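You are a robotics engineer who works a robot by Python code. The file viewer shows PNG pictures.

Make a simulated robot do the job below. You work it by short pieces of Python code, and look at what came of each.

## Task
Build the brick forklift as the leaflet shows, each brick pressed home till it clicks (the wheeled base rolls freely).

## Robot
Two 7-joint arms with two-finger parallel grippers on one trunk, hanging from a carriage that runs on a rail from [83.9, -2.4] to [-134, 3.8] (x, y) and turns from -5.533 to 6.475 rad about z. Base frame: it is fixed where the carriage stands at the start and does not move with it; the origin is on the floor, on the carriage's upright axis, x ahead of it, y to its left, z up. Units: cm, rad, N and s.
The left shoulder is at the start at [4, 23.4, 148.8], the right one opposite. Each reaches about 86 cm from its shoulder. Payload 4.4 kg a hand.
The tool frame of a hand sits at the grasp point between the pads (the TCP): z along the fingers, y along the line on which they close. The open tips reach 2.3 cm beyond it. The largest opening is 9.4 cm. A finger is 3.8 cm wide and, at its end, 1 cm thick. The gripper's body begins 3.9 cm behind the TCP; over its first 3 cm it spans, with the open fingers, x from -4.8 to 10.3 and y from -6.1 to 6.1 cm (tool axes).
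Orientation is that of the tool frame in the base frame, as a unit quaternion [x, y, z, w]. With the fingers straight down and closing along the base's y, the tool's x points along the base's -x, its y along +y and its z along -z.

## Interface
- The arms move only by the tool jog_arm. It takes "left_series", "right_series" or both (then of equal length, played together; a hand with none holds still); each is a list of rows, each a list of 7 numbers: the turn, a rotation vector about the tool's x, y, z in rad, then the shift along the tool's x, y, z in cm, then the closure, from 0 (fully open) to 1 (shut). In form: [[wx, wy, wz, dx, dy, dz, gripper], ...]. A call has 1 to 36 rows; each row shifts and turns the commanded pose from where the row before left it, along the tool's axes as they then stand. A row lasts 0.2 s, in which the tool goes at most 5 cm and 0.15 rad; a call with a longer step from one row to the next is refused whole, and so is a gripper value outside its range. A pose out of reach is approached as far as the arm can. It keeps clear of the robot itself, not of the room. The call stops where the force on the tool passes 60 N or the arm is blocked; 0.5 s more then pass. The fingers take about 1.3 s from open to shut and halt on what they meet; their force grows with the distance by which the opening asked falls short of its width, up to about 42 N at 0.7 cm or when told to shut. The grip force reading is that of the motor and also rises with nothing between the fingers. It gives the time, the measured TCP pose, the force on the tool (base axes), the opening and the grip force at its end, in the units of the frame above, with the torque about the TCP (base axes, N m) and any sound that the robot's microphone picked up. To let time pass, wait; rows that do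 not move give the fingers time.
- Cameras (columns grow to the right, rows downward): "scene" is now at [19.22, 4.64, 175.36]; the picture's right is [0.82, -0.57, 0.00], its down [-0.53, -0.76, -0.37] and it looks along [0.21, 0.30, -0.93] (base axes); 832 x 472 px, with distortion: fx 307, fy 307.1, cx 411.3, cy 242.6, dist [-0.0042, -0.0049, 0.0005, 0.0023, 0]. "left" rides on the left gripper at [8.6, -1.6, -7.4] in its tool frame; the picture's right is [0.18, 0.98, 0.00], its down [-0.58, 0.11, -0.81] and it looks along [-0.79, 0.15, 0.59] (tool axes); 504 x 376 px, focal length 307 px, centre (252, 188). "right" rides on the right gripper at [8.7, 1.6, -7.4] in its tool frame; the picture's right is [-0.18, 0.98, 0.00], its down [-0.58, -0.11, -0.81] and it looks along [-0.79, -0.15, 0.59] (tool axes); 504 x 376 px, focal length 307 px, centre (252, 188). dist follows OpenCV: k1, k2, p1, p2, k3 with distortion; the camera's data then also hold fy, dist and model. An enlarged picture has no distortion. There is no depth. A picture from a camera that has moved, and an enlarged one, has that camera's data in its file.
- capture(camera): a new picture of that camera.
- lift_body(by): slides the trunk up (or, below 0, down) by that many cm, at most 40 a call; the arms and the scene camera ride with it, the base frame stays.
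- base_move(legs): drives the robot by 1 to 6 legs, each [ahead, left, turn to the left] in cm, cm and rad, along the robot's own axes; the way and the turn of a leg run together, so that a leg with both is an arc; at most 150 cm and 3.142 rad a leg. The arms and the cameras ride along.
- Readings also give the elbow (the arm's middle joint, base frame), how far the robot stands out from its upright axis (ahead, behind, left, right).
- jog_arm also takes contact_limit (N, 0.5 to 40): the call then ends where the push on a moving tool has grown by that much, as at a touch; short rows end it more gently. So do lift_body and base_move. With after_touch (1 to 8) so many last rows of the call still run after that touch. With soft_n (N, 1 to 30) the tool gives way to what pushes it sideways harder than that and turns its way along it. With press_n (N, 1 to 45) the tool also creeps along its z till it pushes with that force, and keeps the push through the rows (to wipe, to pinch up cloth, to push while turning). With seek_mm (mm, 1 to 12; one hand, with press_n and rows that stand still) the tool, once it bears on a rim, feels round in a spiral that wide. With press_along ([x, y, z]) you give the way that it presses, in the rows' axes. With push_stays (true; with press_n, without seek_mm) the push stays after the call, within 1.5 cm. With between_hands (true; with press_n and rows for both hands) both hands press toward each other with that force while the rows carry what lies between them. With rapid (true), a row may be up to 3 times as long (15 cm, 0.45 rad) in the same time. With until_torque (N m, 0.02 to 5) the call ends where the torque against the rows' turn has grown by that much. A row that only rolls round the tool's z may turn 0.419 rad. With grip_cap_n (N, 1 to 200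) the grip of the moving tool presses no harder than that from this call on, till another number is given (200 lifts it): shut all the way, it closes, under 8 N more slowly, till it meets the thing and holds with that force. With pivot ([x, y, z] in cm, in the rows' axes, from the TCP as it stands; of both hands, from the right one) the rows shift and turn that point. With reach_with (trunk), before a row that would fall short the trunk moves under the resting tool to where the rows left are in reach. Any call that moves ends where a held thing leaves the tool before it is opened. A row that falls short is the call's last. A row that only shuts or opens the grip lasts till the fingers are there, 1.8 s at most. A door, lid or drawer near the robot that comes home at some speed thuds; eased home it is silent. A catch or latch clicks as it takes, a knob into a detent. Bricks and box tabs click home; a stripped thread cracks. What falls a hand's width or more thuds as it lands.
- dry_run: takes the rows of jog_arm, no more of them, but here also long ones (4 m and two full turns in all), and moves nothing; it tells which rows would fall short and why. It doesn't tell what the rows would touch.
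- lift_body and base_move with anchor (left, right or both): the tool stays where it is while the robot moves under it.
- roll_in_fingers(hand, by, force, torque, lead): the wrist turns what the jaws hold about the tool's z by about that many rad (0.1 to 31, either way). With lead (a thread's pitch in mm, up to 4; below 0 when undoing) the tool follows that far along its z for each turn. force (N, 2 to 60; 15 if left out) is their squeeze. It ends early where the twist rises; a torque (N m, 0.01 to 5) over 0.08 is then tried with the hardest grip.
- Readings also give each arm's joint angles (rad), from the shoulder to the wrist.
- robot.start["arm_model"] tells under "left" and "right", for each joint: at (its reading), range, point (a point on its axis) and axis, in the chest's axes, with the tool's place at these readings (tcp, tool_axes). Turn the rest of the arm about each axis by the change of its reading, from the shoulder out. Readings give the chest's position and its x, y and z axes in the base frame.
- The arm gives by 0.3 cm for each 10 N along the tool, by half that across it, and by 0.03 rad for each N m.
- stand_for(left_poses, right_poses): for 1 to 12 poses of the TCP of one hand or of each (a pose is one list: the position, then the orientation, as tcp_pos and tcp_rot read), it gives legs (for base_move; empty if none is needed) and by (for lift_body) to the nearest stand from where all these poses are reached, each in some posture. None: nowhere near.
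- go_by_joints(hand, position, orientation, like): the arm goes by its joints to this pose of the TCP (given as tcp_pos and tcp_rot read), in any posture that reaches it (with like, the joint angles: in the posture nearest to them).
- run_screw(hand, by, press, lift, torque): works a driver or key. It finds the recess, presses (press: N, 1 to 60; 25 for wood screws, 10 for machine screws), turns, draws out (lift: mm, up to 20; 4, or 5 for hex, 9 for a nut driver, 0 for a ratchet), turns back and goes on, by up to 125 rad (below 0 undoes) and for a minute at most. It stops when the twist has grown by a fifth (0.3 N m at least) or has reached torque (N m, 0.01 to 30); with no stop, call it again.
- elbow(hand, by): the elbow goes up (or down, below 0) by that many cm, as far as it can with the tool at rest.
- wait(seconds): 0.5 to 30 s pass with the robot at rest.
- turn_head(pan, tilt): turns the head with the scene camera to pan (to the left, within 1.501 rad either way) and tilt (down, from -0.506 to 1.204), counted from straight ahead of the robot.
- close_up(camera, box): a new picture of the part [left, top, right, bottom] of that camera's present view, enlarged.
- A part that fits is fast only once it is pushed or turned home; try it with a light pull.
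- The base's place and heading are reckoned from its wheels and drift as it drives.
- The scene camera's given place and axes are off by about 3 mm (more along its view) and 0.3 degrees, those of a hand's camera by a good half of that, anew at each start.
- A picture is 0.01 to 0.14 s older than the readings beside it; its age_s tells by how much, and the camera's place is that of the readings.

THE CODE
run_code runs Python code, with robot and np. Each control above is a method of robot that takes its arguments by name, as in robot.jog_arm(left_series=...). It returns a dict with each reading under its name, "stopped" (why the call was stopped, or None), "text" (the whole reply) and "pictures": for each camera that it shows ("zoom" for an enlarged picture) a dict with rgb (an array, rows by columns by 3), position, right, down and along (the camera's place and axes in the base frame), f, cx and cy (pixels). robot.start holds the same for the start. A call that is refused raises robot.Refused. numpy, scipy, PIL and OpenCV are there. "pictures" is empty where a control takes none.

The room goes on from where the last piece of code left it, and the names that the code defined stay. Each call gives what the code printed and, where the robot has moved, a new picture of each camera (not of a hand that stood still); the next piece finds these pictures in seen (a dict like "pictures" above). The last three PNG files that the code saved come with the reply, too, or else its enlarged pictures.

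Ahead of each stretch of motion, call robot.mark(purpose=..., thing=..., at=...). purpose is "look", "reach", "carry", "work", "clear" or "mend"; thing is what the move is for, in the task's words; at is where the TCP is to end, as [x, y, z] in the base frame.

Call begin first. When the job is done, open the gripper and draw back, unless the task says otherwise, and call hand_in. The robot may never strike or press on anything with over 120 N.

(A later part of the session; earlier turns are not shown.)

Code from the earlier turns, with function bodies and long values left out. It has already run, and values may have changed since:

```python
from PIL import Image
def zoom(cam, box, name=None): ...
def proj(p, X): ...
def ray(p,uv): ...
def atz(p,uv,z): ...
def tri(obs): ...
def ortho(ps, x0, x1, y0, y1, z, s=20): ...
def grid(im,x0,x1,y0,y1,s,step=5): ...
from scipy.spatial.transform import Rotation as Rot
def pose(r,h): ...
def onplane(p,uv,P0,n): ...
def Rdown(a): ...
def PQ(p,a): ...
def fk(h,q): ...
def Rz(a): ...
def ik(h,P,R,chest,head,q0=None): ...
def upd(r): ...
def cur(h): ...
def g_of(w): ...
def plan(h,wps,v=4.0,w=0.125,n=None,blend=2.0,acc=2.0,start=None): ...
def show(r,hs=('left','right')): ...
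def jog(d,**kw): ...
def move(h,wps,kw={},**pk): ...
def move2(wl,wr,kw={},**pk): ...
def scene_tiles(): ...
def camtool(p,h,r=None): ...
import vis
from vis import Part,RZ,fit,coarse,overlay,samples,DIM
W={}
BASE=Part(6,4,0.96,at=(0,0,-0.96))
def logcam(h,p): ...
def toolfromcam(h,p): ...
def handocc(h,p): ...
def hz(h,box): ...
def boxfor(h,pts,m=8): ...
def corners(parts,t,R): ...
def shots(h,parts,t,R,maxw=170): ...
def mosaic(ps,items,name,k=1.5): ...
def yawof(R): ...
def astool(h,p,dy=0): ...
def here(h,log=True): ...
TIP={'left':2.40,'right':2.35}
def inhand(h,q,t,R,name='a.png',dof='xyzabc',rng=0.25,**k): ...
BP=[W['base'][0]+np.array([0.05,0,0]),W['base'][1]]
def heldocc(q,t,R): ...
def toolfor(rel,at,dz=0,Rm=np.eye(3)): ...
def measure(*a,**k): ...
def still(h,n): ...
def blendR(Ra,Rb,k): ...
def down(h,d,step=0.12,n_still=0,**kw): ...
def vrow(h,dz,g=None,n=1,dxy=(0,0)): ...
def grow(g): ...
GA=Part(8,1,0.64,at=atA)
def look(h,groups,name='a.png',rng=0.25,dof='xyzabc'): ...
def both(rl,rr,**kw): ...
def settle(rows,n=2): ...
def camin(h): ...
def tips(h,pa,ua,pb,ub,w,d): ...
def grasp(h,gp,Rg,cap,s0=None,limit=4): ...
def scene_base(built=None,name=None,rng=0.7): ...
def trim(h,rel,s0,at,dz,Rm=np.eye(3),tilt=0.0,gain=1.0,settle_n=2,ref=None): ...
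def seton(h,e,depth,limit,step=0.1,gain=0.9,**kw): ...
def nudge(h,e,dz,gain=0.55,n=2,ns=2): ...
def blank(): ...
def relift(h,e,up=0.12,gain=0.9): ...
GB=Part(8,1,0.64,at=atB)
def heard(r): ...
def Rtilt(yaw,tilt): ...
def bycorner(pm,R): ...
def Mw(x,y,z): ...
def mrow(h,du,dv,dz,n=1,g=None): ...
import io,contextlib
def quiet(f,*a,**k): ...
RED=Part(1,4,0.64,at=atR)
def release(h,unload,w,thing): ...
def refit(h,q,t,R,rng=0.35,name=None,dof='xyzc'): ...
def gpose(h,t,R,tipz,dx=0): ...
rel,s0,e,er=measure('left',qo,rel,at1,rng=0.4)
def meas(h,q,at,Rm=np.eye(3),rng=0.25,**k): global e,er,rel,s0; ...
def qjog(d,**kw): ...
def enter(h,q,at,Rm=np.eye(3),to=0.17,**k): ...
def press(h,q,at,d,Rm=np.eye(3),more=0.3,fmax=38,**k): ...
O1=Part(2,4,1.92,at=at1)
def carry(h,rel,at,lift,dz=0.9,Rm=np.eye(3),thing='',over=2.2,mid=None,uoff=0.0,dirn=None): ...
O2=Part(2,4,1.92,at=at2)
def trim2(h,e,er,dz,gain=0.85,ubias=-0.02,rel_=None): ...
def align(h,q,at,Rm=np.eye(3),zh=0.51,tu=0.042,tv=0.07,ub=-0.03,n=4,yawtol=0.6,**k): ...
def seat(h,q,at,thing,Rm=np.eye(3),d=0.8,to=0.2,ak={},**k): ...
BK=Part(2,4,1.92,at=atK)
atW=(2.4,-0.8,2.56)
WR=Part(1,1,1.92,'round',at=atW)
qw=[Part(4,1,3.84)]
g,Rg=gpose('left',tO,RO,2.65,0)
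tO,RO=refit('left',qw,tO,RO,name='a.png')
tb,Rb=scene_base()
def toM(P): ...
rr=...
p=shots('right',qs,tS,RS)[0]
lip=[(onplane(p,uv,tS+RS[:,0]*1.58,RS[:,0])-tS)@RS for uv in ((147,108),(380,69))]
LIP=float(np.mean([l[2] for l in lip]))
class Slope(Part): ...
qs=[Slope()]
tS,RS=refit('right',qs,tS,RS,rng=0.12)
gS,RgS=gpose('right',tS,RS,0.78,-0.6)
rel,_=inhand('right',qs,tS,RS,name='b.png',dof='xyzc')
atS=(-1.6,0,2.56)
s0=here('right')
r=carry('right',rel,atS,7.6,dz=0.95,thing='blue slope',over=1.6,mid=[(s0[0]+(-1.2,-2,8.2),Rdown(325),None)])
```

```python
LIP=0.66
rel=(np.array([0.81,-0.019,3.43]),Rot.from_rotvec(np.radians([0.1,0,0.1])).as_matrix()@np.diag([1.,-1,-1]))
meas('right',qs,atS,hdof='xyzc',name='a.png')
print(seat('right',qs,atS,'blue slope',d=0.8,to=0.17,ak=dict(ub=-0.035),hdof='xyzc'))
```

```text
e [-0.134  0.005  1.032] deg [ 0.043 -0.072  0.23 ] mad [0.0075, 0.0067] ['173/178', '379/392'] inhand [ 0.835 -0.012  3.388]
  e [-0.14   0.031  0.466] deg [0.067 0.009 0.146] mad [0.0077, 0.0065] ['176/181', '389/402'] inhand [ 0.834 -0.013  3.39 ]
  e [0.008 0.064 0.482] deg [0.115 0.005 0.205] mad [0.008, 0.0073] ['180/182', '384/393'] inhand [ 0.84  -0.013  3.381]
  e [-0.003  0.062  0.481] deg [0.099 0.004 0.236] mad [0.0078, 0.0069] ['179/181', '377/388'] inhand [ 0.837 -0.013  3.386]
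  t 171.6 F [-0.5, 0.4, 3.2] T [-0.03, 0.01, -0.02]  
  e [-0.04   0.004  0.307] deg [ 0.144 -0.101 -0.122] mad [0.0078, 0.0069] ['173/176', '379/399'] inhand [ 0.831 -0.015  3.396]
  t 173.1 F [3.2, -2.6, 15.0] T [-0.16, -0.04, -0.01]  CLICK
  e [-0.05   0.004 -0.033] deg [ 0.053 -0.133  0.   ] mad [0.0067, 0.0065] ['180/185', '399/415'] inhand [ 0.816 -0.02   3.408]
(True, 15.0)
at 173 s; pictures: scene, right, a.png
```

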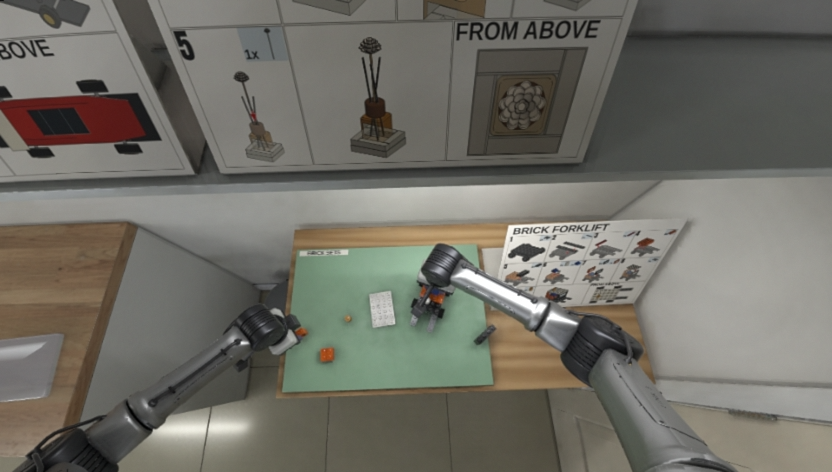

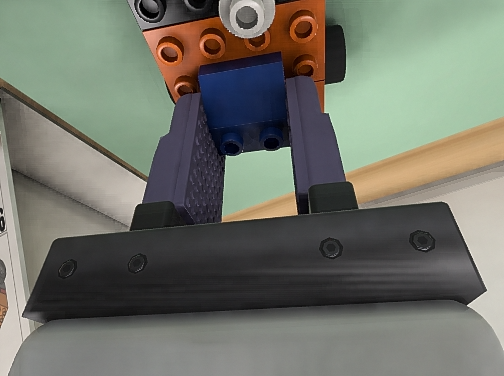

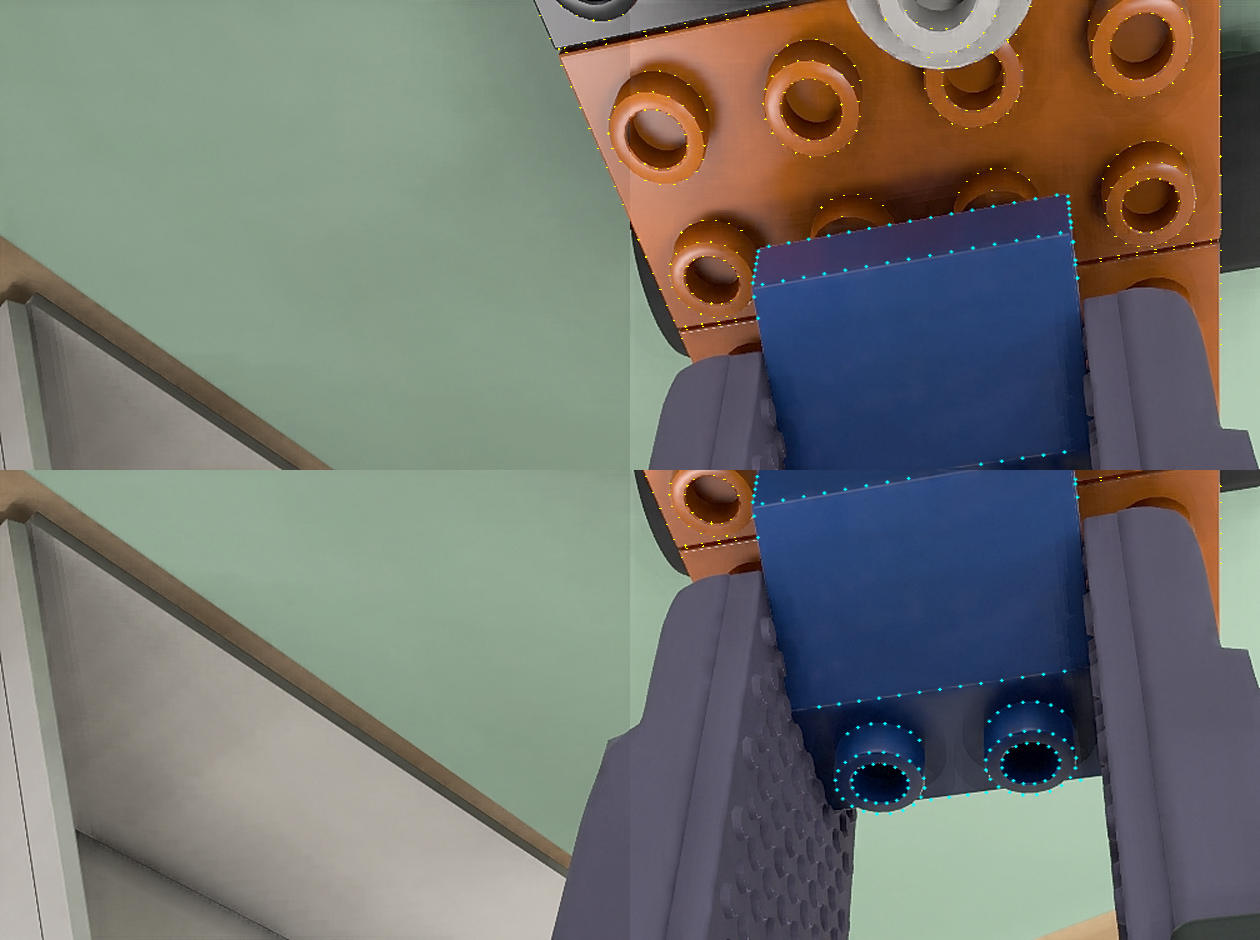

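```python
SL=Slope(atS);BUILT=[BASE,GA,GB,RED,O1,O2,BK,WR,SL]
r=release('right',0.4,4.4,'blue slope')
tN,RN=W['bwin'][0]+(0.0,0.4,0.12),RZ(216.2)
g,Rg=gpose('right',tN,RN,2.65,0)
robot.mark(purpose='reach',thing='black window',at=list(map(float,g)))
s0=here('right')
r=jog({'right':settle(plan('right',[(s0[0]+(0,0,3.0),s0[1],None),(g+(-1.2,1.2,4.4),Rg,g_of(3.4)),(g+(0,0,2.4),Rg,None)],start=s0,acc=2.5),2)})
tN,RN=refit('right',qw,tN,RN,name='a.png')
tb,Rb=scene_base(name='b.png');BP[0],BP[1]=tb+(-0.05,0,0.12),Rb
```

```text
t 174.2 stopped: None
right [59.29 39.25 95.05] yaw 245.92 z [-0.003 -0.002 -1.   ] F [-0.6, 0.8, -0.1] T [0.0, 0.0, 0.01] open 4.49 gf 0.1
  >> right joints allow a turn about the tool's z of: [2.269, -4.887]
t 177.0 stopped: None
right [71.62 25.94 93.6 ] yaw 216.11 z [-0.001  0.008 -1.   ] F [-0.9, -0.7, -0.2] T [-0.02, -0.02, -0.01] open 3.46 gf 0.0
  >> right joints allow a turn about the tool's z of: [2.094, -5.76]
fit [71.865 26.016 85.987] yaw 216.26 up [0. 0. 1.] n 286/322 mad 0.0057
fit [58.277 36.822 89.16 ] yaw 246.08 up [0. 0. 1.] n 1371/1474 mad 0.0141
at 177 s; pictures: scene, right, a.png, b.png
```

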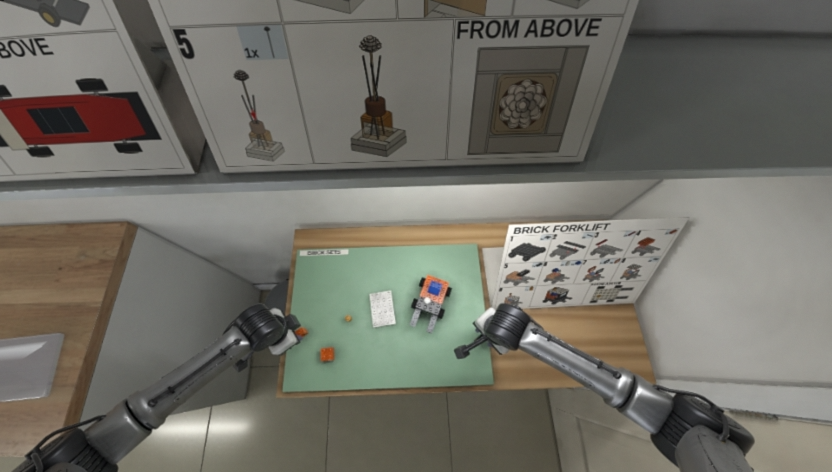

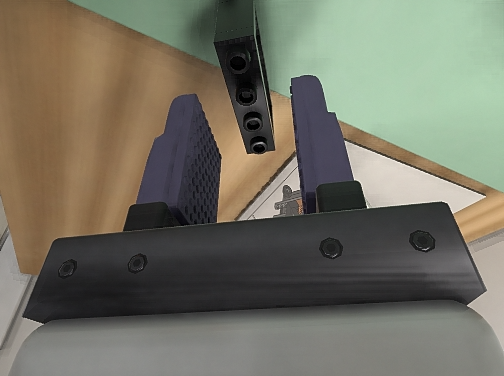

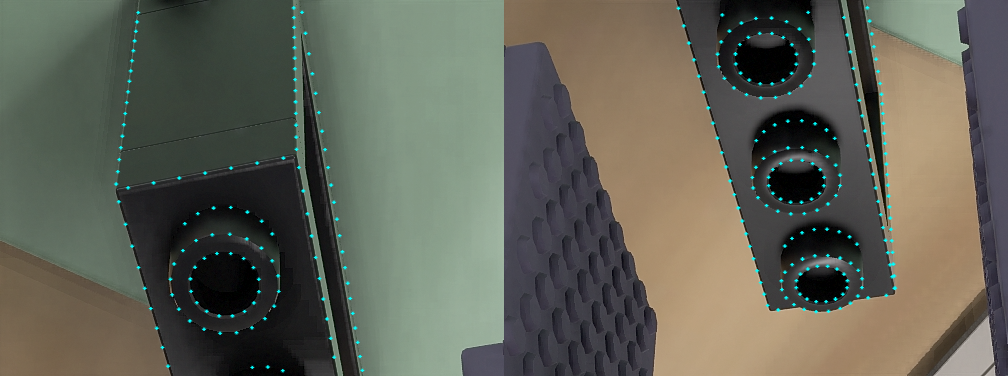

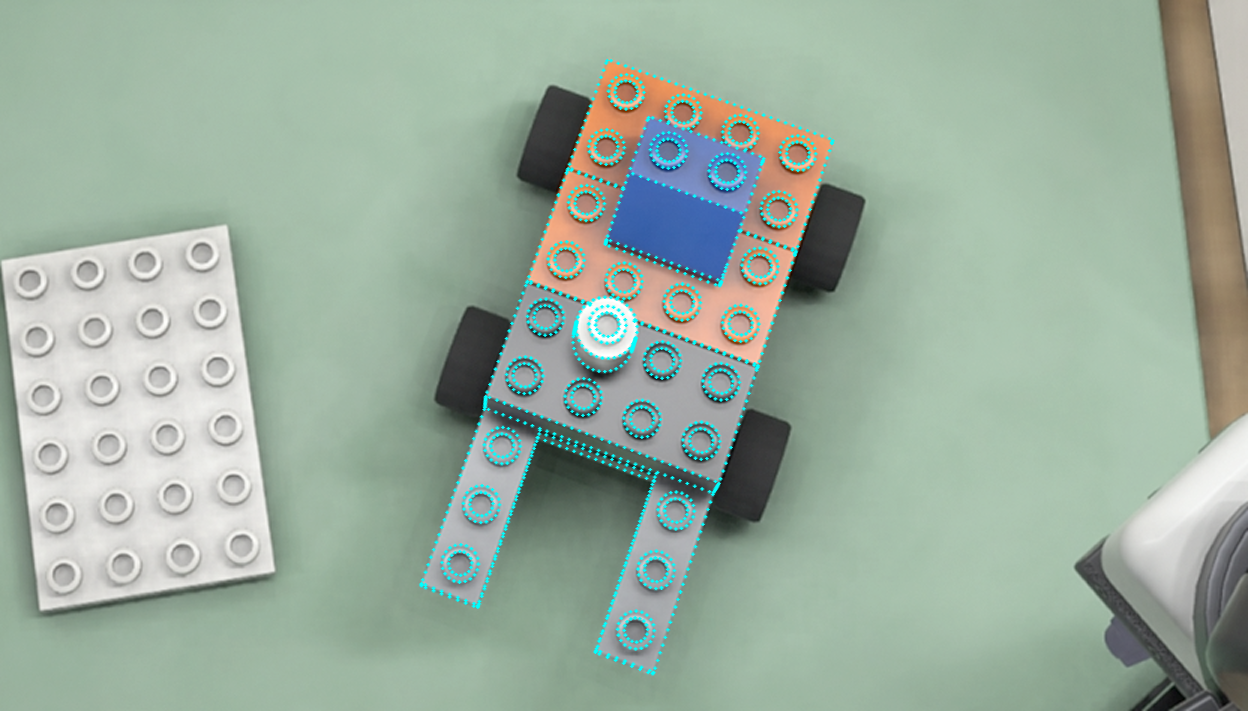

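```python
g,Rg=gpose('right',tN,RN,2.62,0)
assert grasp('right',g,Rg,30)
rel,_=inhand('right',qw,tN,RN,name='b.png',dof='xyzabc')
print('tips above bottom',rel[0][2]-TIP['right'])
atN=(4.0,0,2.56);Rw_=RZ(-90)
r=carry('right',rel,atN,7.8,dz=0.95,Rm=Rw_,thing='black window',uoff=0.55,over=1.6,dirn=(0.7,0.7))
meas('right',qw,atN,Rw_,rng=0.45,name='a.png')
```

```text
t 178.7 stopped: None
right [72.14 26.08 91.15] yaw 216.11 z [ 0.001 -0.002 -1.   ] F [-0.3, -0.5, -1.1] T [0.01, -0.02, 0.0] open 3.46 gf 0.1
  >> right joints allow a turn about the tool's z of: [2.269, -5.76]
t 180.7 stopped: None
right [72.16 26.08 91.15] yaw 216.11 z [ 0.001 -0.002 -1.   ] F [0.3, -0.1, -0.8] T [-0.01, -0.01, 0.02] open 1.45 gf 25.1
  >> right joints allow a turn about the tool's z of: [2.269, -5.76]
fit [71.886 25.93  86.021] yaw 215.96 up [ 0.015 -0.02   1.   ] n 194/212 mad 0.0061
in hand [0.194 0.072 5.012] [-1.465 -0.097  0.151]
tips above bottom 2.50243827122494
t 184.6 stopped: None
right [56.86 33.12 97.8 ] yaw 156.57 z [-0.014 -0.026 -1.   ] F [0.2, -0.2, -0.6] T [0.01, -0.03, -0.01] open 1.45 gf 24.4
  >> right joints allow a turn about the tool's z of: [0.698, -6.283]
  e [0.332 0.118 1.039] deg [0.236 0.12  0.619] mad [0.0057, 0.0069] ['255/258', '785/810'] inhand [0.182 0.085 5.023]
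at 185 s; pictures: scene, right, b.png, a.png
```

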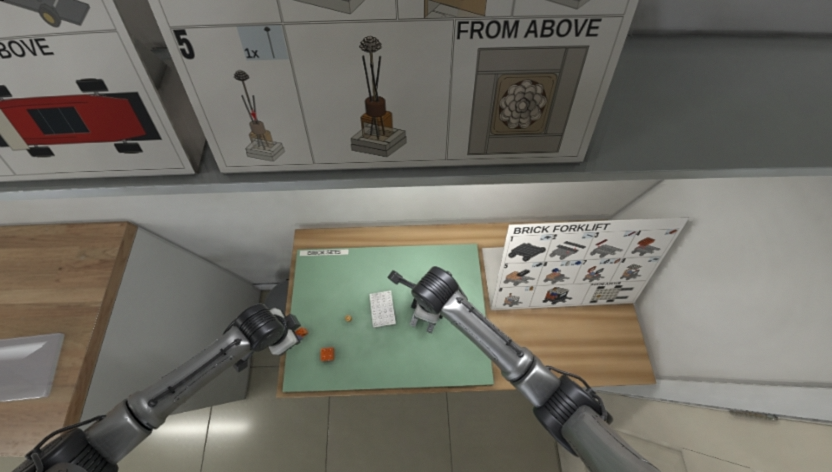

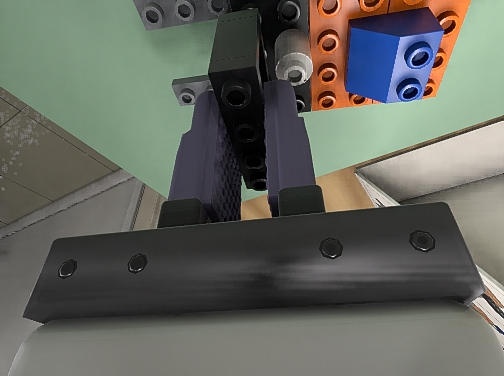

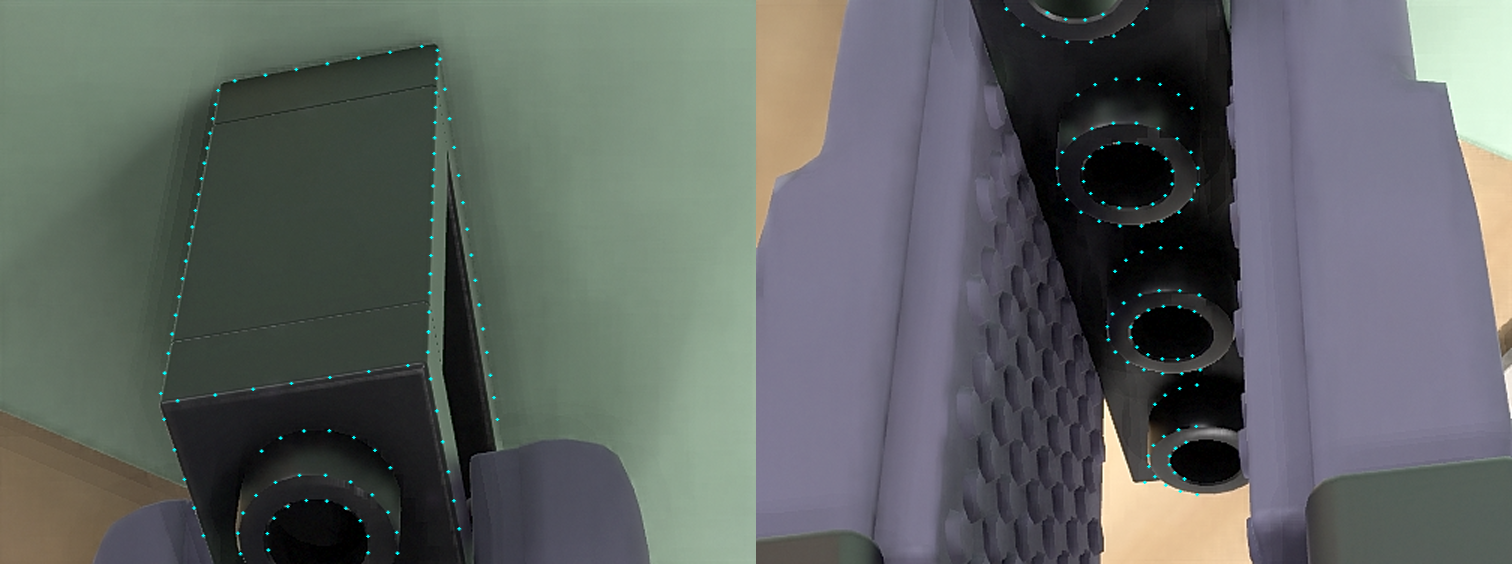

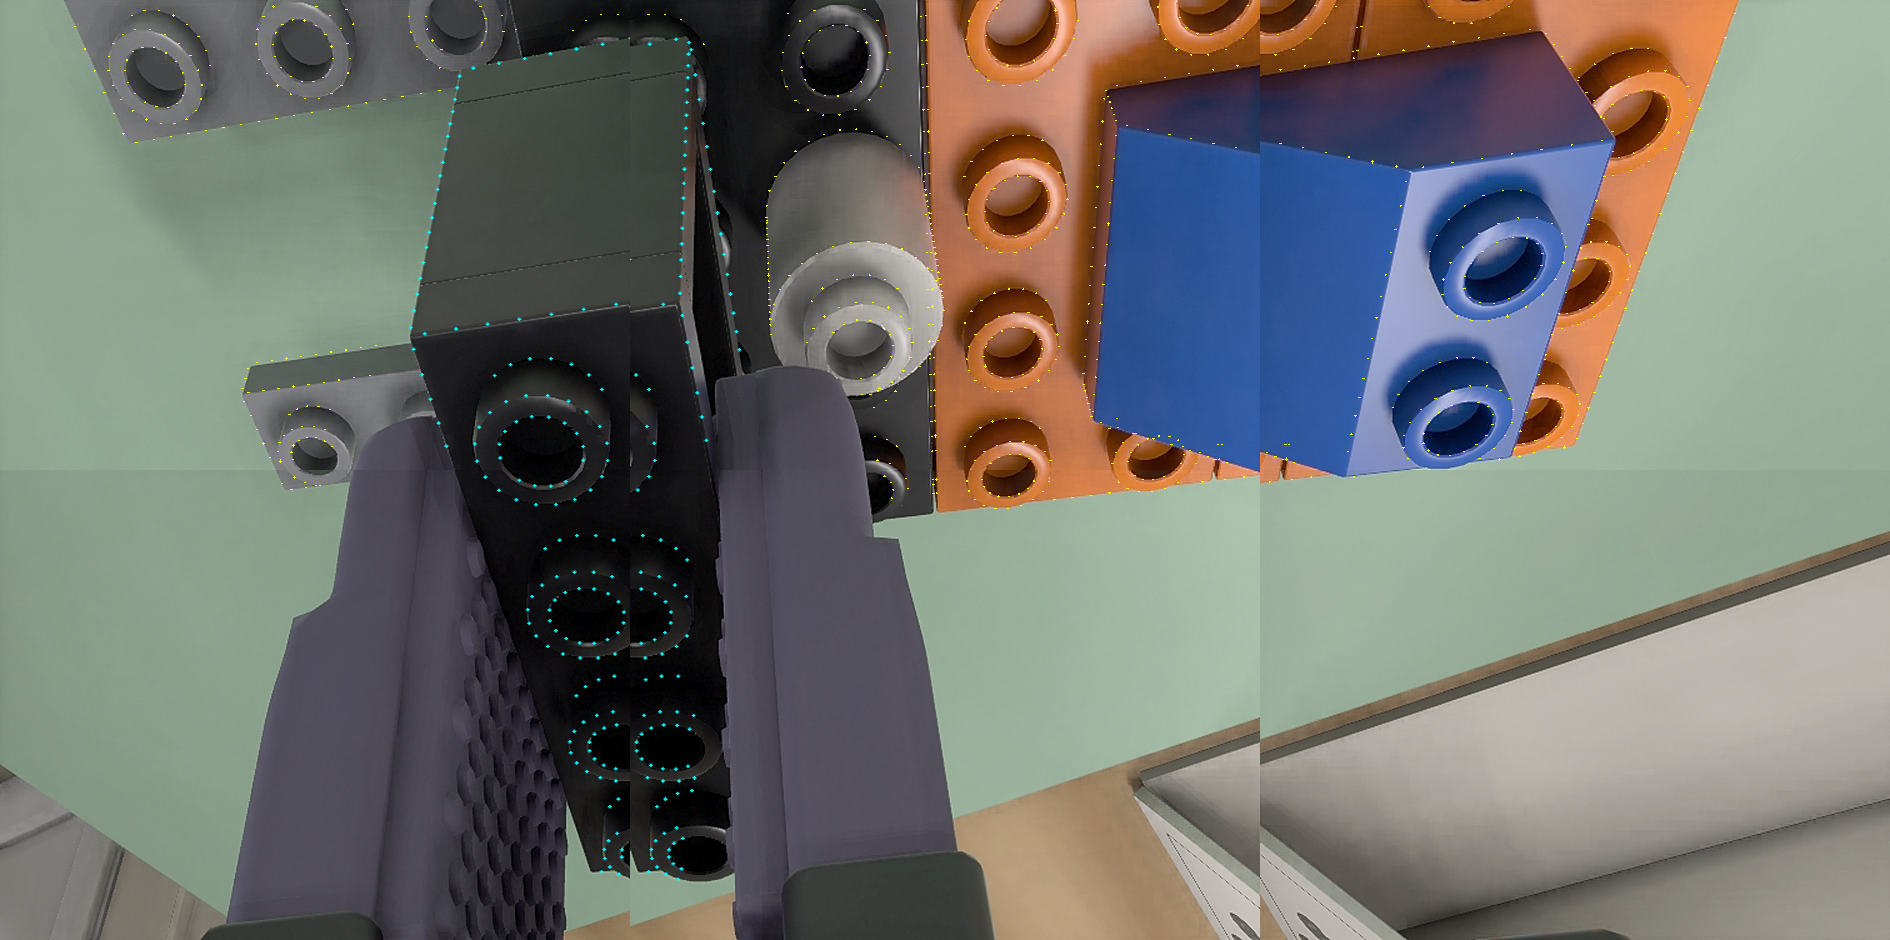

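```python
BIAS=np.array([0.0,0.03,0])
def meas(h,q,at,Rm=np.eye(3),rng=0.25,**k):
    global rel,s0,e,er
    f=io.StringIO()
    with contextlib.redirect_stdout(f): rel,s0,e,er=measure(h,q,rel,at,Rm,rng=rng,**{'name':None,**k})
    e=e-BIAS
    mads=[float(l.split('mad')[1]) for l in f.getvalue().split('\n') if 'mad' in l];ns=[l.split(' n ')[1].split()[0] for l in f.getvalue().split('\n') if 'mad' in l]
    print('  e',e,'deg',er,'mad',mads,ns,'inhand',rel[0],'base nose up %.2f deg'%np.degrees(BP[1][2,0]));assert max(mads)<0.0125,'poor fit'
e=e-BIAS
if align('right',qw,atN,Rw_,ub=0.0,tu=0.045):
    robot.mark(purpose='work',thing='black window',at=list(map(float,toolfor(rel,atN,0,Rw_)[0])))
    print(enter('right',qw,atN,Rw_,to=0.15))
blank()
```

```text
e [0.025 0.087 0.44 ] deg [ 0.285  0.062 -0.355] mad [0.005, 0.007] ['216/221', '810/840'] inhand [0.17  0.083 5.028] base nose up 0.15 deg
  e [-0.005 -0.055  0.539] deg [0.204 0.024 0.068] mad [0.0061, 0.0071] ['234/237', '851/878'] inhand [0.184 0.08  5.022] base nose up 0.22 deg
  t 188.1 F [0.2, -0.8, 3.4] T [0.01, -0.02, -0.03]  
  e [0.006 0.021 0.304] deg [0.143 0.021 0.173] mad [0.0058, 0.0071] ['219/224', '839/869'] inhand [0.185 0.08  5.019] base nose up 0.08 deg
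True
at 188 s; pictures: scene, right, z.png
```

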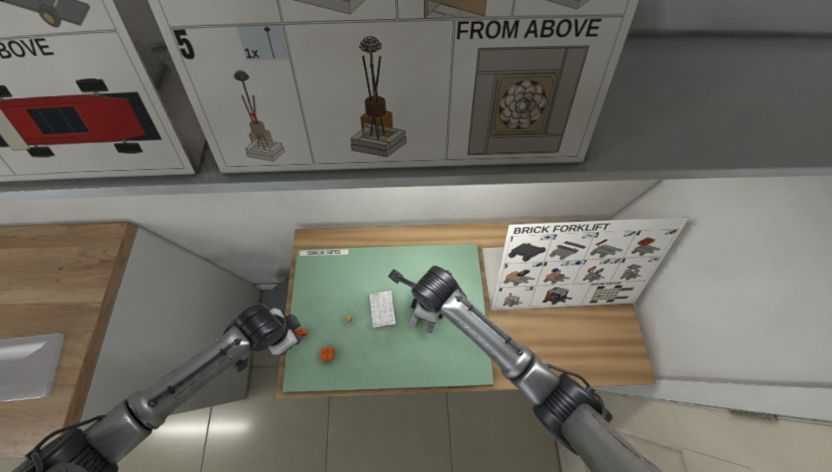

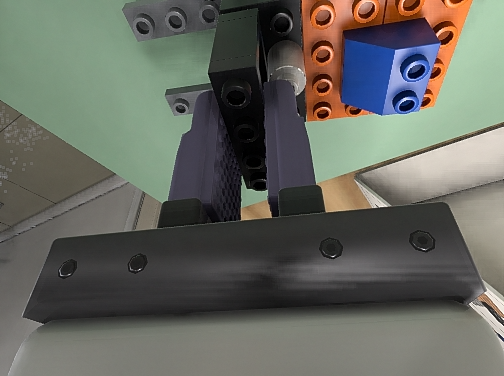

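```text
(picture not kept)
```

```python
def presswatch(h,q,at,Rm,step=0.17,n=6,fmax=24):
    for i in range(n):
        r=qjog({h:vrow(h,-step,None,1)+still(h,1)});meas(h,q,at,Rm,rng=0.35)
        if heard(r): return True,r[h+'_wrist_force'][2]
        if abs(np.degrees(BP[1][2,0]))>1.8 or abs(er[1])>2.5 or r[h+'_wrist_force'][2]>fmax: break
    return False,r[h+'_wrist_force'][2]
print(presswatch('right',qw,atN,Rw_));blank()
```

```text
t 188.8 F [1.0, -0.5, 4.6] T [-0.02, -0.06, -0.01]  
  e [-0.001  0.056  0.095] deg [-0.012 -2.03   0.56 ] mad [0.0052, 0.0129] ['217/221', '633/885'] inhand [0.188 0.08  5.016] base nose up -2.02 deg
Traceback (most recent call last):
  File "code73", line 7, in <module>
    print(presswatch('right',qw,atN,Rw_));blank()
          ~~~~~~~~~~^^^^^^^^^^^^^^^^^^^^
  File "code73", line 3, in presswatch
    r=qjog({h:vrow(h,-step,None,1)+still(h,1)});meas(h,q,at,Rm,rng=0.35)
                                                ~~~~^^^^^^^^^^^^^^^^^^^^
  File "code72", line 8, in meas
    print('  e',e,'deg',er,'mad',mads,ns,'inhand',rel[0],'base nose up %.2f deg'%np.degrees(BP[1][2,0]));assert max(mads)<0.0125,'poor fit'
                                                                                                                ^^^^^^^^^^^^^^^^
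AssertionError: poor fit
at 189 s; pictures: scene, 812_zoom.png, 813_zoom.png, 814_zoom.png
```

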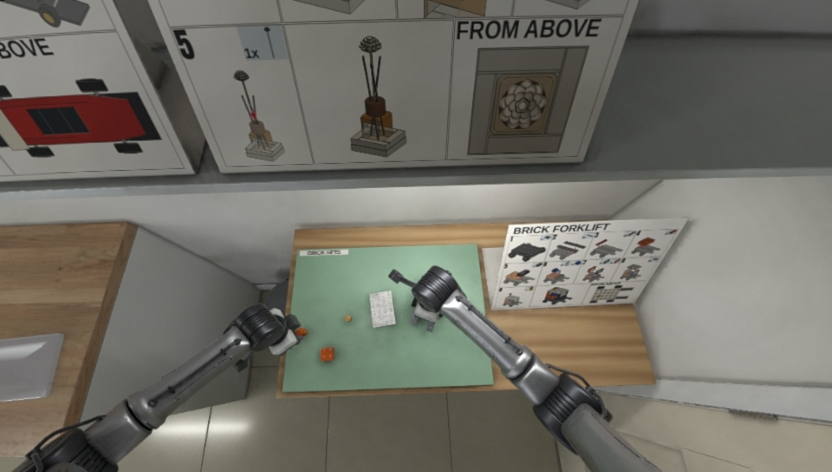

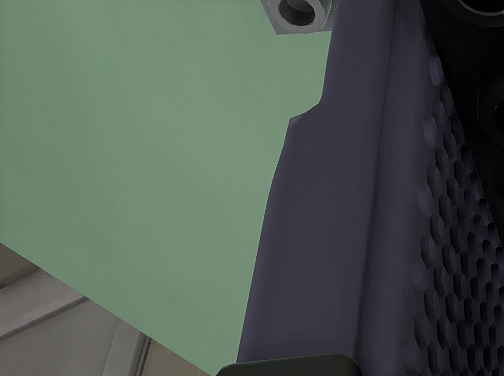

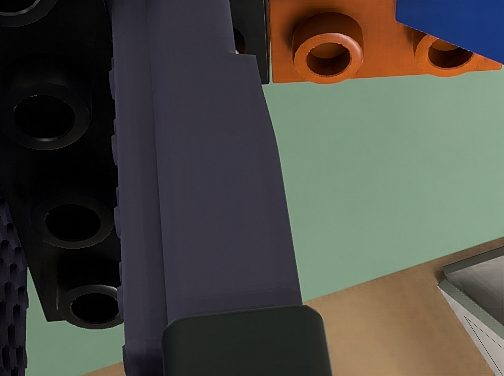

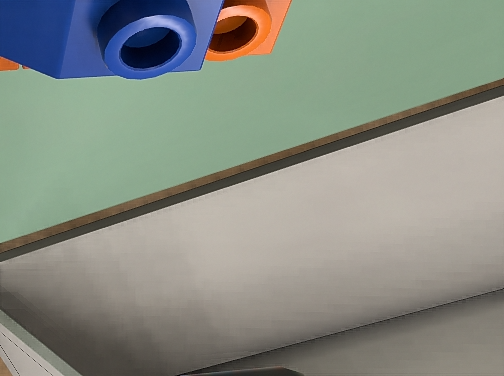

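```python
def tiltfit(h,q,at,Rm,name='a.png',tilts=(0,-1.5,-3,-4.5,-6,1.5,3,4.5)):
    tt,Rt=here(h);tp,Rp=tt+Rt@rel[0],Rt@rel[1]
    b=boxfor(h,np.vstack([corners(q,tp,Rp),corners(BUILT,*BP)]));w=b[2]-b[0];hh=b[3]-b[1]
    nx=max(1,int(np.ceil(w/170)));ny=max(1,int(np.ceil(hh/127)))
    ps=[hz(h,[int(b[0]+w*i/nx),int(b[1]+hh*j/ny),int(b[0]+w*(i+1)/nx),int(b[1]+hh*(j+1)/ny)]) for j in range(ny) for i in range(nx)]
    tp,Rp,_=fit(q,tp,Rp,ps,'xyzabc',verbose=False);oc=heldocc(q,tp,Rp);best=None
    for tl in tilts:
        Rb=RZ(yawof(BP[1]))@Rot.from_rotvec([0,-np.radians(tl),0]).as_matrix();tb=tp-Rb@(np.array(at)+(0,0,0.2))
        tb,Rb=coarse(BUILT,tb,Rb,ps,oc,rng=0.18,kinds=(0,1,2,3),dzs=(-.12,0,.12));tb,Rb,M=fit(BUILT,tb,Rb,ps,'xyzabc',oc,kinds=(0,1,2,3),verbose=False)
        sc=np.mean(np.concatenate([abs(vis.resid(m,tb,Rb))<0.015 for m in M]))*sum(len(m['P']) for m in M)/sum(m['N'] for m in M)
        if best is None or sc>best[0]: best=(sc,tb,Rb)
    sc,tb,Rb=best;BP[0],BP[1]=tb,Rb
    print('score',sc,'nose up',np.degrees(Rb[2,0]),'e',Rb.T@(tp-tb)-at,'deg',np.degrees(Rot.from_matrix(Rb.T@Rp@Rm.T).as_rotvec()))
    if name: Image.fromarray(np.hstack([overlay(p,[(BUILT,tb,Rb),(q,tp,Rp)],None,1.2) for p in ps[:nx]])).save(name)
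tiltfit('right',qw,atN,Rw_)
```

```text
score 0.8555304740406321 nose up -4.596811363575917 e [0.017 0.053 0.26 ] deg [ 0.187 -4.574  0.163]
at 189 s; pictures: a.png
```

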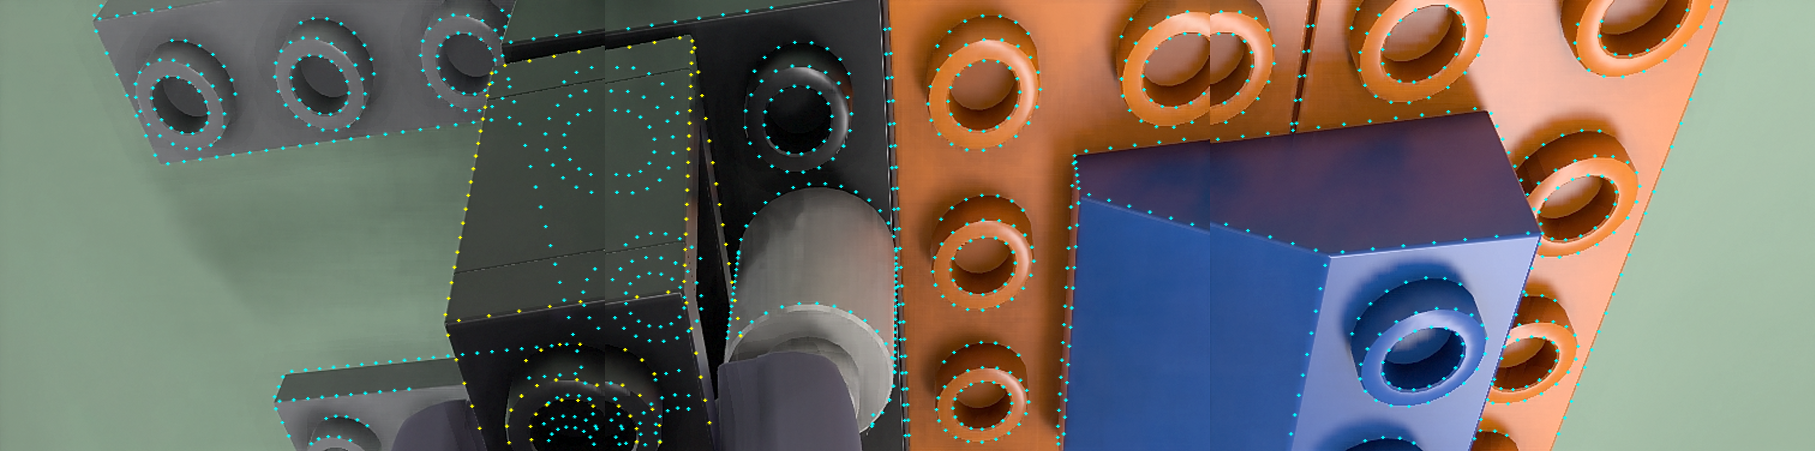

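```python
r=qjog({'right':vrow('right',0.2,None,2)+still('right',2)})
tiltfit('right',qw,atN,Rw_,name=None,tilts=(0,-1.5,-3,-4.5));blank()
```

```text
t 189.8 F [0.1, 0.6, 3.0] T [-0.01, -0.03, 0.0]  
score 0.864804469273743 nose up -4.460669837949093 e [0.015 0.046 0.266] deg [ 0.181 -4.554  0.181]
at 190 s; pictures: scene, z.png
```

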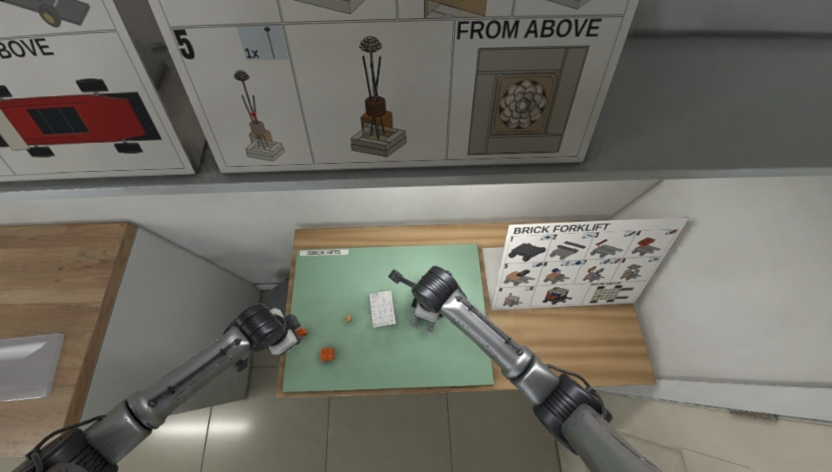

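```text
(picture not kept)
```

```python
r=qjog({'right':vrow('right',0.13,None,2)+still('right',3)})
tiltfit('right',qw,atN,Rw_,name=None,tilts=(0,-1.5,-3,-4.5));blank()
```

```text
t 190.9 F [-1.1, 0.0, 0.5] T [0.04, 0.08, 0.05]  
score 0.8404977375565611 nose up 0.12203377273894188 e [0.004 0.051 0.266] deg [0.093 0.002 0.098]
at 191 s; pictures: scene, z.png
```

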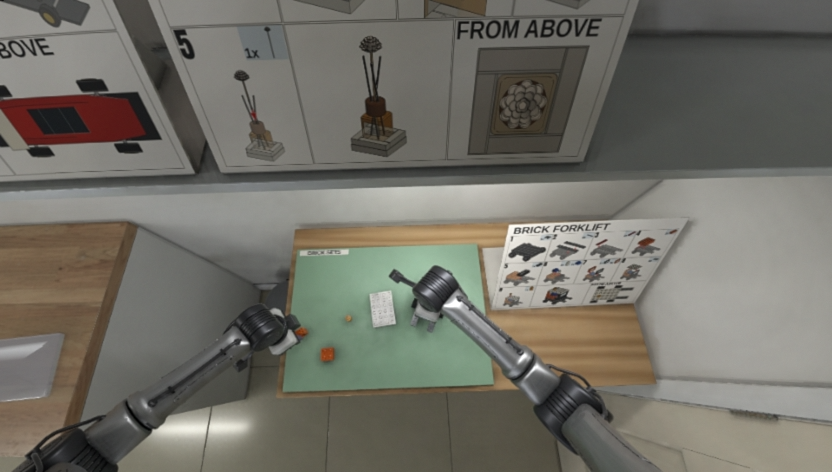

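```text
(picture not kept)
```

```python
t,R=cur('right');robot.mark(purpose='clear',thing='black window',at=[74.0,20.0,102.0])
r=jog({'right':grow(g_of(3.0))+[[0,0,0,0,0,0,g_of(3.0)]]})
BW=Part(1,4,3.84,at=atN)
s0,out=look('right',[BW],name=None,rng=0.3)
sr=here('right');sl=here('left')
gO,RgO=gpose('left',tO,RO,2.68,0)
robot.mark(purpose='reach',thing='orange window',at=list(map(float,gO)))
rr=plan('right',[(sr[0]+(0,0,3.4),sr[1],None),((74,20,102),Rdown(240),None)],start=sr,acc=2.5,blend=1.5)
rl=plan('left',[(gO,RgO,None)],start=sl,v=0.6)
r=both(rl,rr)
r=jog({'left':grow(1.0)+[[0,0,0,0,0,0,1.0]]},grip_cap_n=30)
rel,_=inhand('left',qw,tO,RO,name=None,dof='xyzabc');print('tips above bottom',rel[0][2]-TIP['left'])
BUILT=[BASE,GA,GB,RED,O1,O2,BK,WR,SL]
tb,Rb=scene_base(BUILT+[BW.moved(BW.at+(0,0,0.27))],name='a.png');BP[0],BP[1]=tb,Rb
```

```text
t 192.1 stopped: None
right [56.99 33.56 97.04] yaw 156.10 z [-0.01  -0.027 -1.   ] F [-0.7, -0.5, -0.6] T [-0.01, 0.0, -0.03] open 2.95 gf 0.1
  >> right joints allow a turn about the tool's z of: [0.698, -6.283]
fit [58.248 37.268 89.354] yaw 245.93 up [0.004 0.    1.   ] n 724/737 mad 0.0068
fit [56.693 33.573 92.181] yaw 246.01 up [-0.004  0.002  1.   ] n 327/346 mad 0.0043
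  offset from seat [0.014 0.077 0.259] deg [0.489 0.095 0.08 ]
tip in model frame [4.024 0.24  5.336]
t 195.6 stopped: None
left [20.28 28.64 91.29] yaw 212.63 z [ 0.004 -0.005 -1.   ] F [-0.1, -0.3, 0.2] T [-0.03, 0.01, 0.02] open 3.38 gf 0.0
right [ 73.89  19.95 102.04] yaw 240.00 z [-0.003  0.001 -1.   ] F [0.1, 0.0, 0.2] T [-0.01, -0.01, 0.01] open 2.95 gf 0.1
  >> left joints allow a turn about the tool's z of: [3.84, -4.189]
  >> right joints allow a turn about the tool's z of: [2.618, -5.411]
t 197.8 stopped: None
left [20.27 28.64 91.29] yaw 212.63 z [ 0.004 -0.005 -1.   ] F [0.1, -0.2, 0.9] T [-0.01, -0.04, -0.02] open 1.48 gf 24.3
  >> left joints allow a turn about the tool's z of: [3.84, -4.189]
fit [20.109 28.724 85.884] yaw 212.66 up [ 0.006 -0.008  1.   ] n 210/216 mad 0.0046
in hand [0.113 0.164 5.388] [-0.963  0.006  0.069]
tips above bottom 2.7883291067902927
fit [58.36  36.919 89.16 ] yaw 246.14 up [0. 0. 1.] n 1393/1475 mad 0.0144
at 198 s; pictures: scene, right, left, a.png
```

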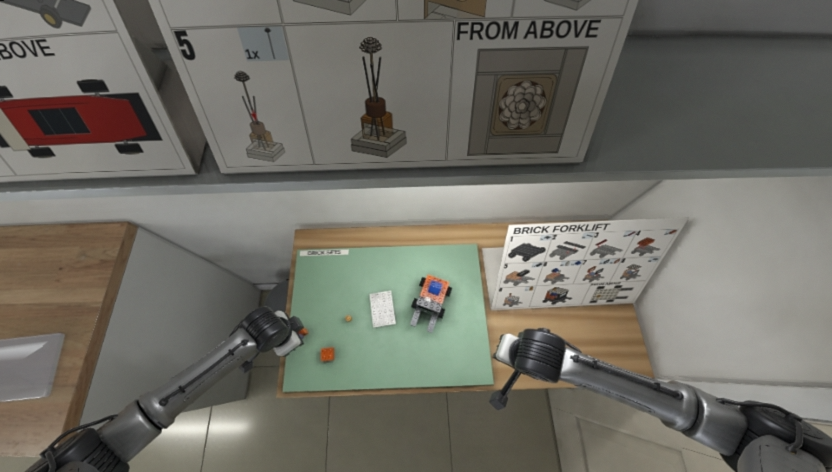

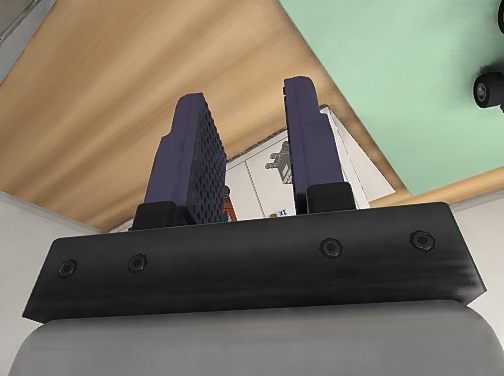

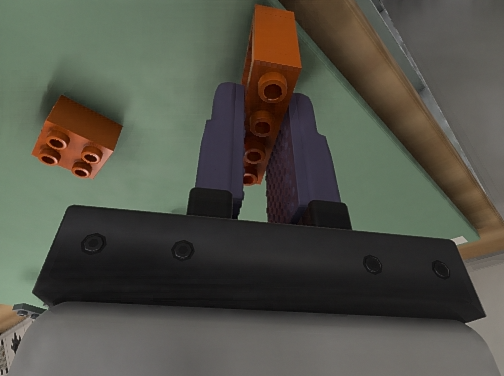

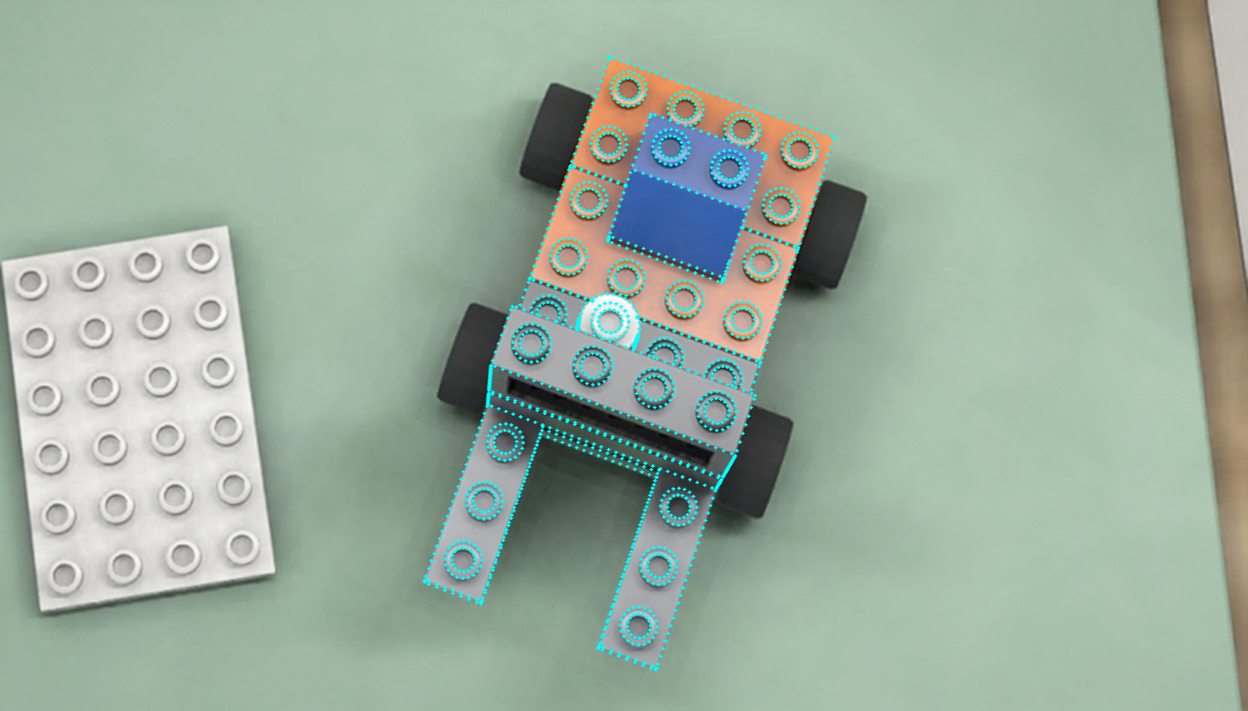

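```python
BUILT0=[BASE,GA,GB,RED,O1,O2,BK,WR,SL];BUILT=BUILT0+[BW.moved(BW.at+(0.0,0.02,0.28))]
atO=(-4.0,0,2.56)
r=carry('left',rel,atO,7.0,dz=0.95,Rm=Rw_,thing='orange window',uoff=-0.6,over=1.6,dirn=(-0.5,-0.87),mid=[(Mw(-5.5,-10,10.3),Rdown(163),None)])
meas('left',qw,atO,Rw_,rng=0.45,name='a.png')
```

```text
t 202.1 stopped: None
left [60.54 41.3  97.96] yaw 155.99 z [-0.007 -0.013 -1.   ] F [0.1, -0.2, 0.3] T [0.03, -0.01, 0.0] open 1.48 gf 24.7
  >> left joints allow a turn about the tool's z of: [2.443, -1.92]
  e [-0.622  0.024  0.758] deg [ 0.203 -0.196 -0.31 ] mad [0.0054, 0.0074] ['235/242', '841/875'] inhand [0.098 0.155 5.405] base nose up -0.14 deg
at 202 s; pictures: scene, left, a.png
```

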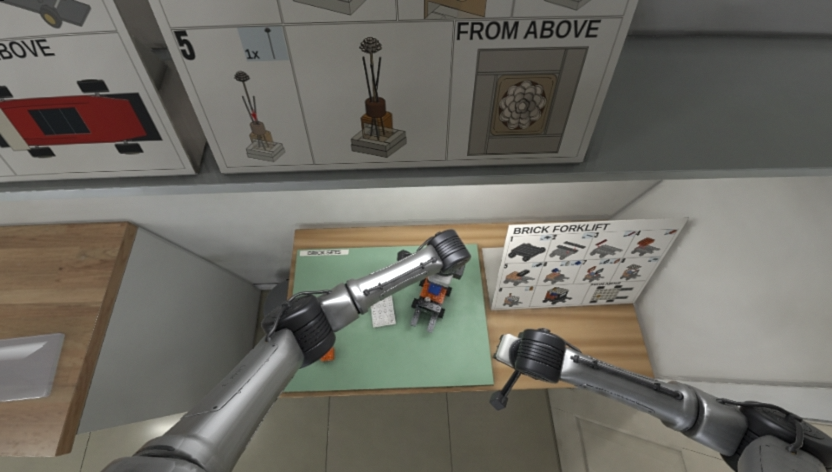

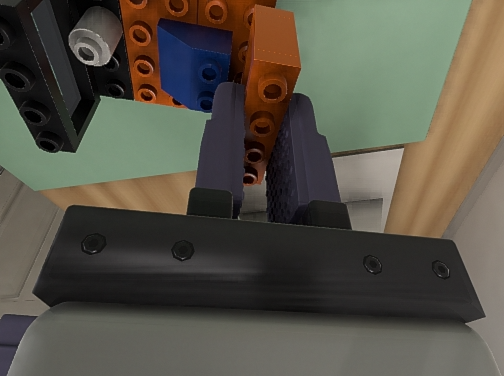

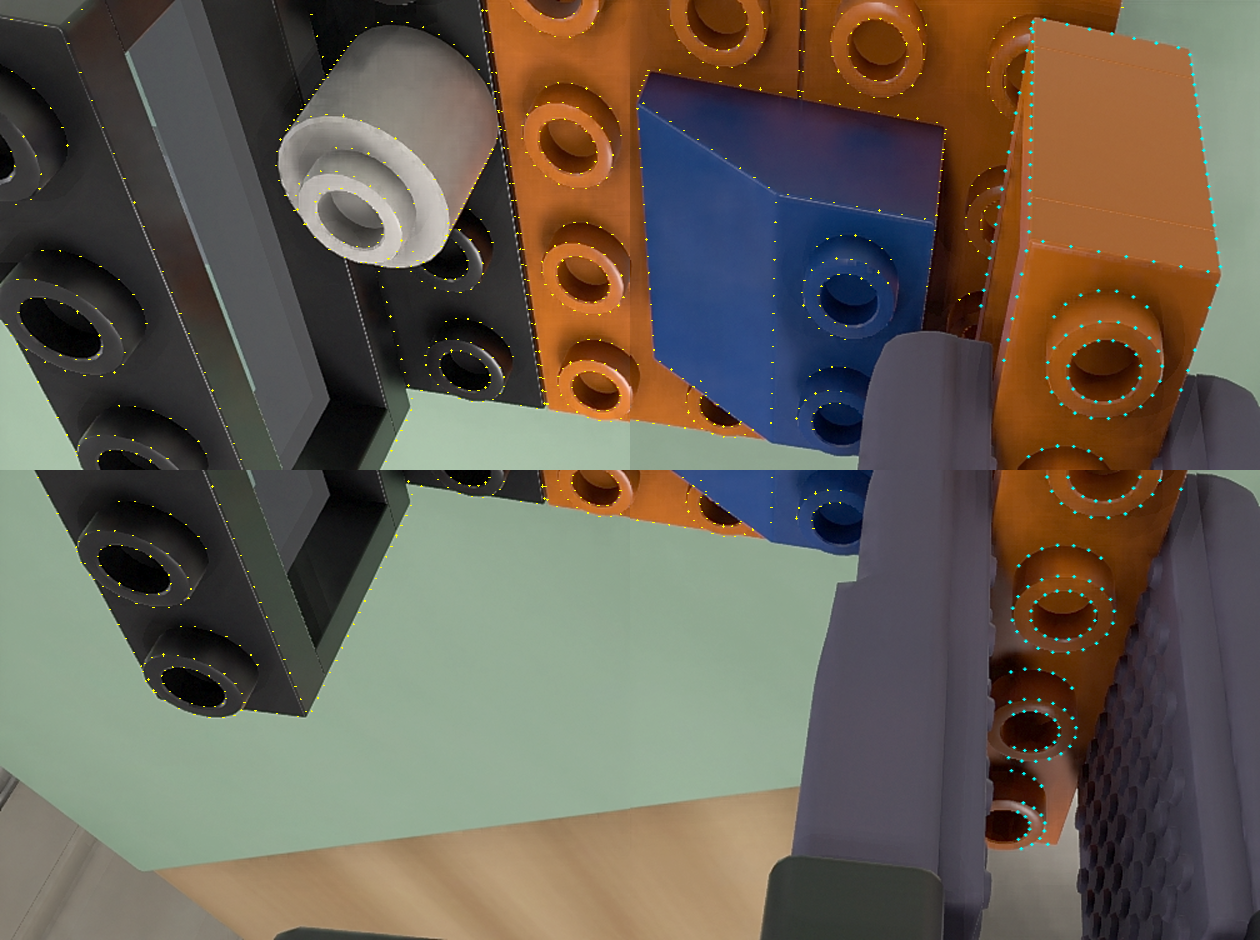

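```python
BIAS=np.array([0,0.04,0]);e=e-(0,0.01,0)
if align('left',qw,atO,Rw_,ub=0.0,tu=0.045):
    robot.mark(purpose='work',thing='orange window',at=list(map(float,toolfor(rel,atO,0,Rw_)[0])))
    r=qjog({'left':mrow('left',0,-0.3*e[1],0.17-e[2],3)+still('left',2)})
    tiltfit('left',qw,atO,Rw_,name=None,tilts=(0,1.5,3,4.5))
blank()
```

```text
e [ 0.022 -0.128  0.438] deg [ 0.132 -0.217  0.236] mad [0.0059, 0.0074] ['234/242', '853/885'] inhand [0.094 0.152 5.407] base nose up -0.09 deg
  e [-0.018 -0.011  0.437] deg [ 0.199 -0.217  0.229] mad [0.0053, 0.0074] ['232/242', '838/867'] inhand [0.088 0.154 5.409] base nose up -0.11 deg
  t 205.6 F [0.2, -0.5, 0.3] T [-0.02, 0.0, 0.01]  
score 0.8077803203661327 nose up -0.18863287175013121 e [0.013 0.042 0.331] deg [ 0.187 -0.229  0.25 ]
at 206 s; pictures: scene, left, z.png
```

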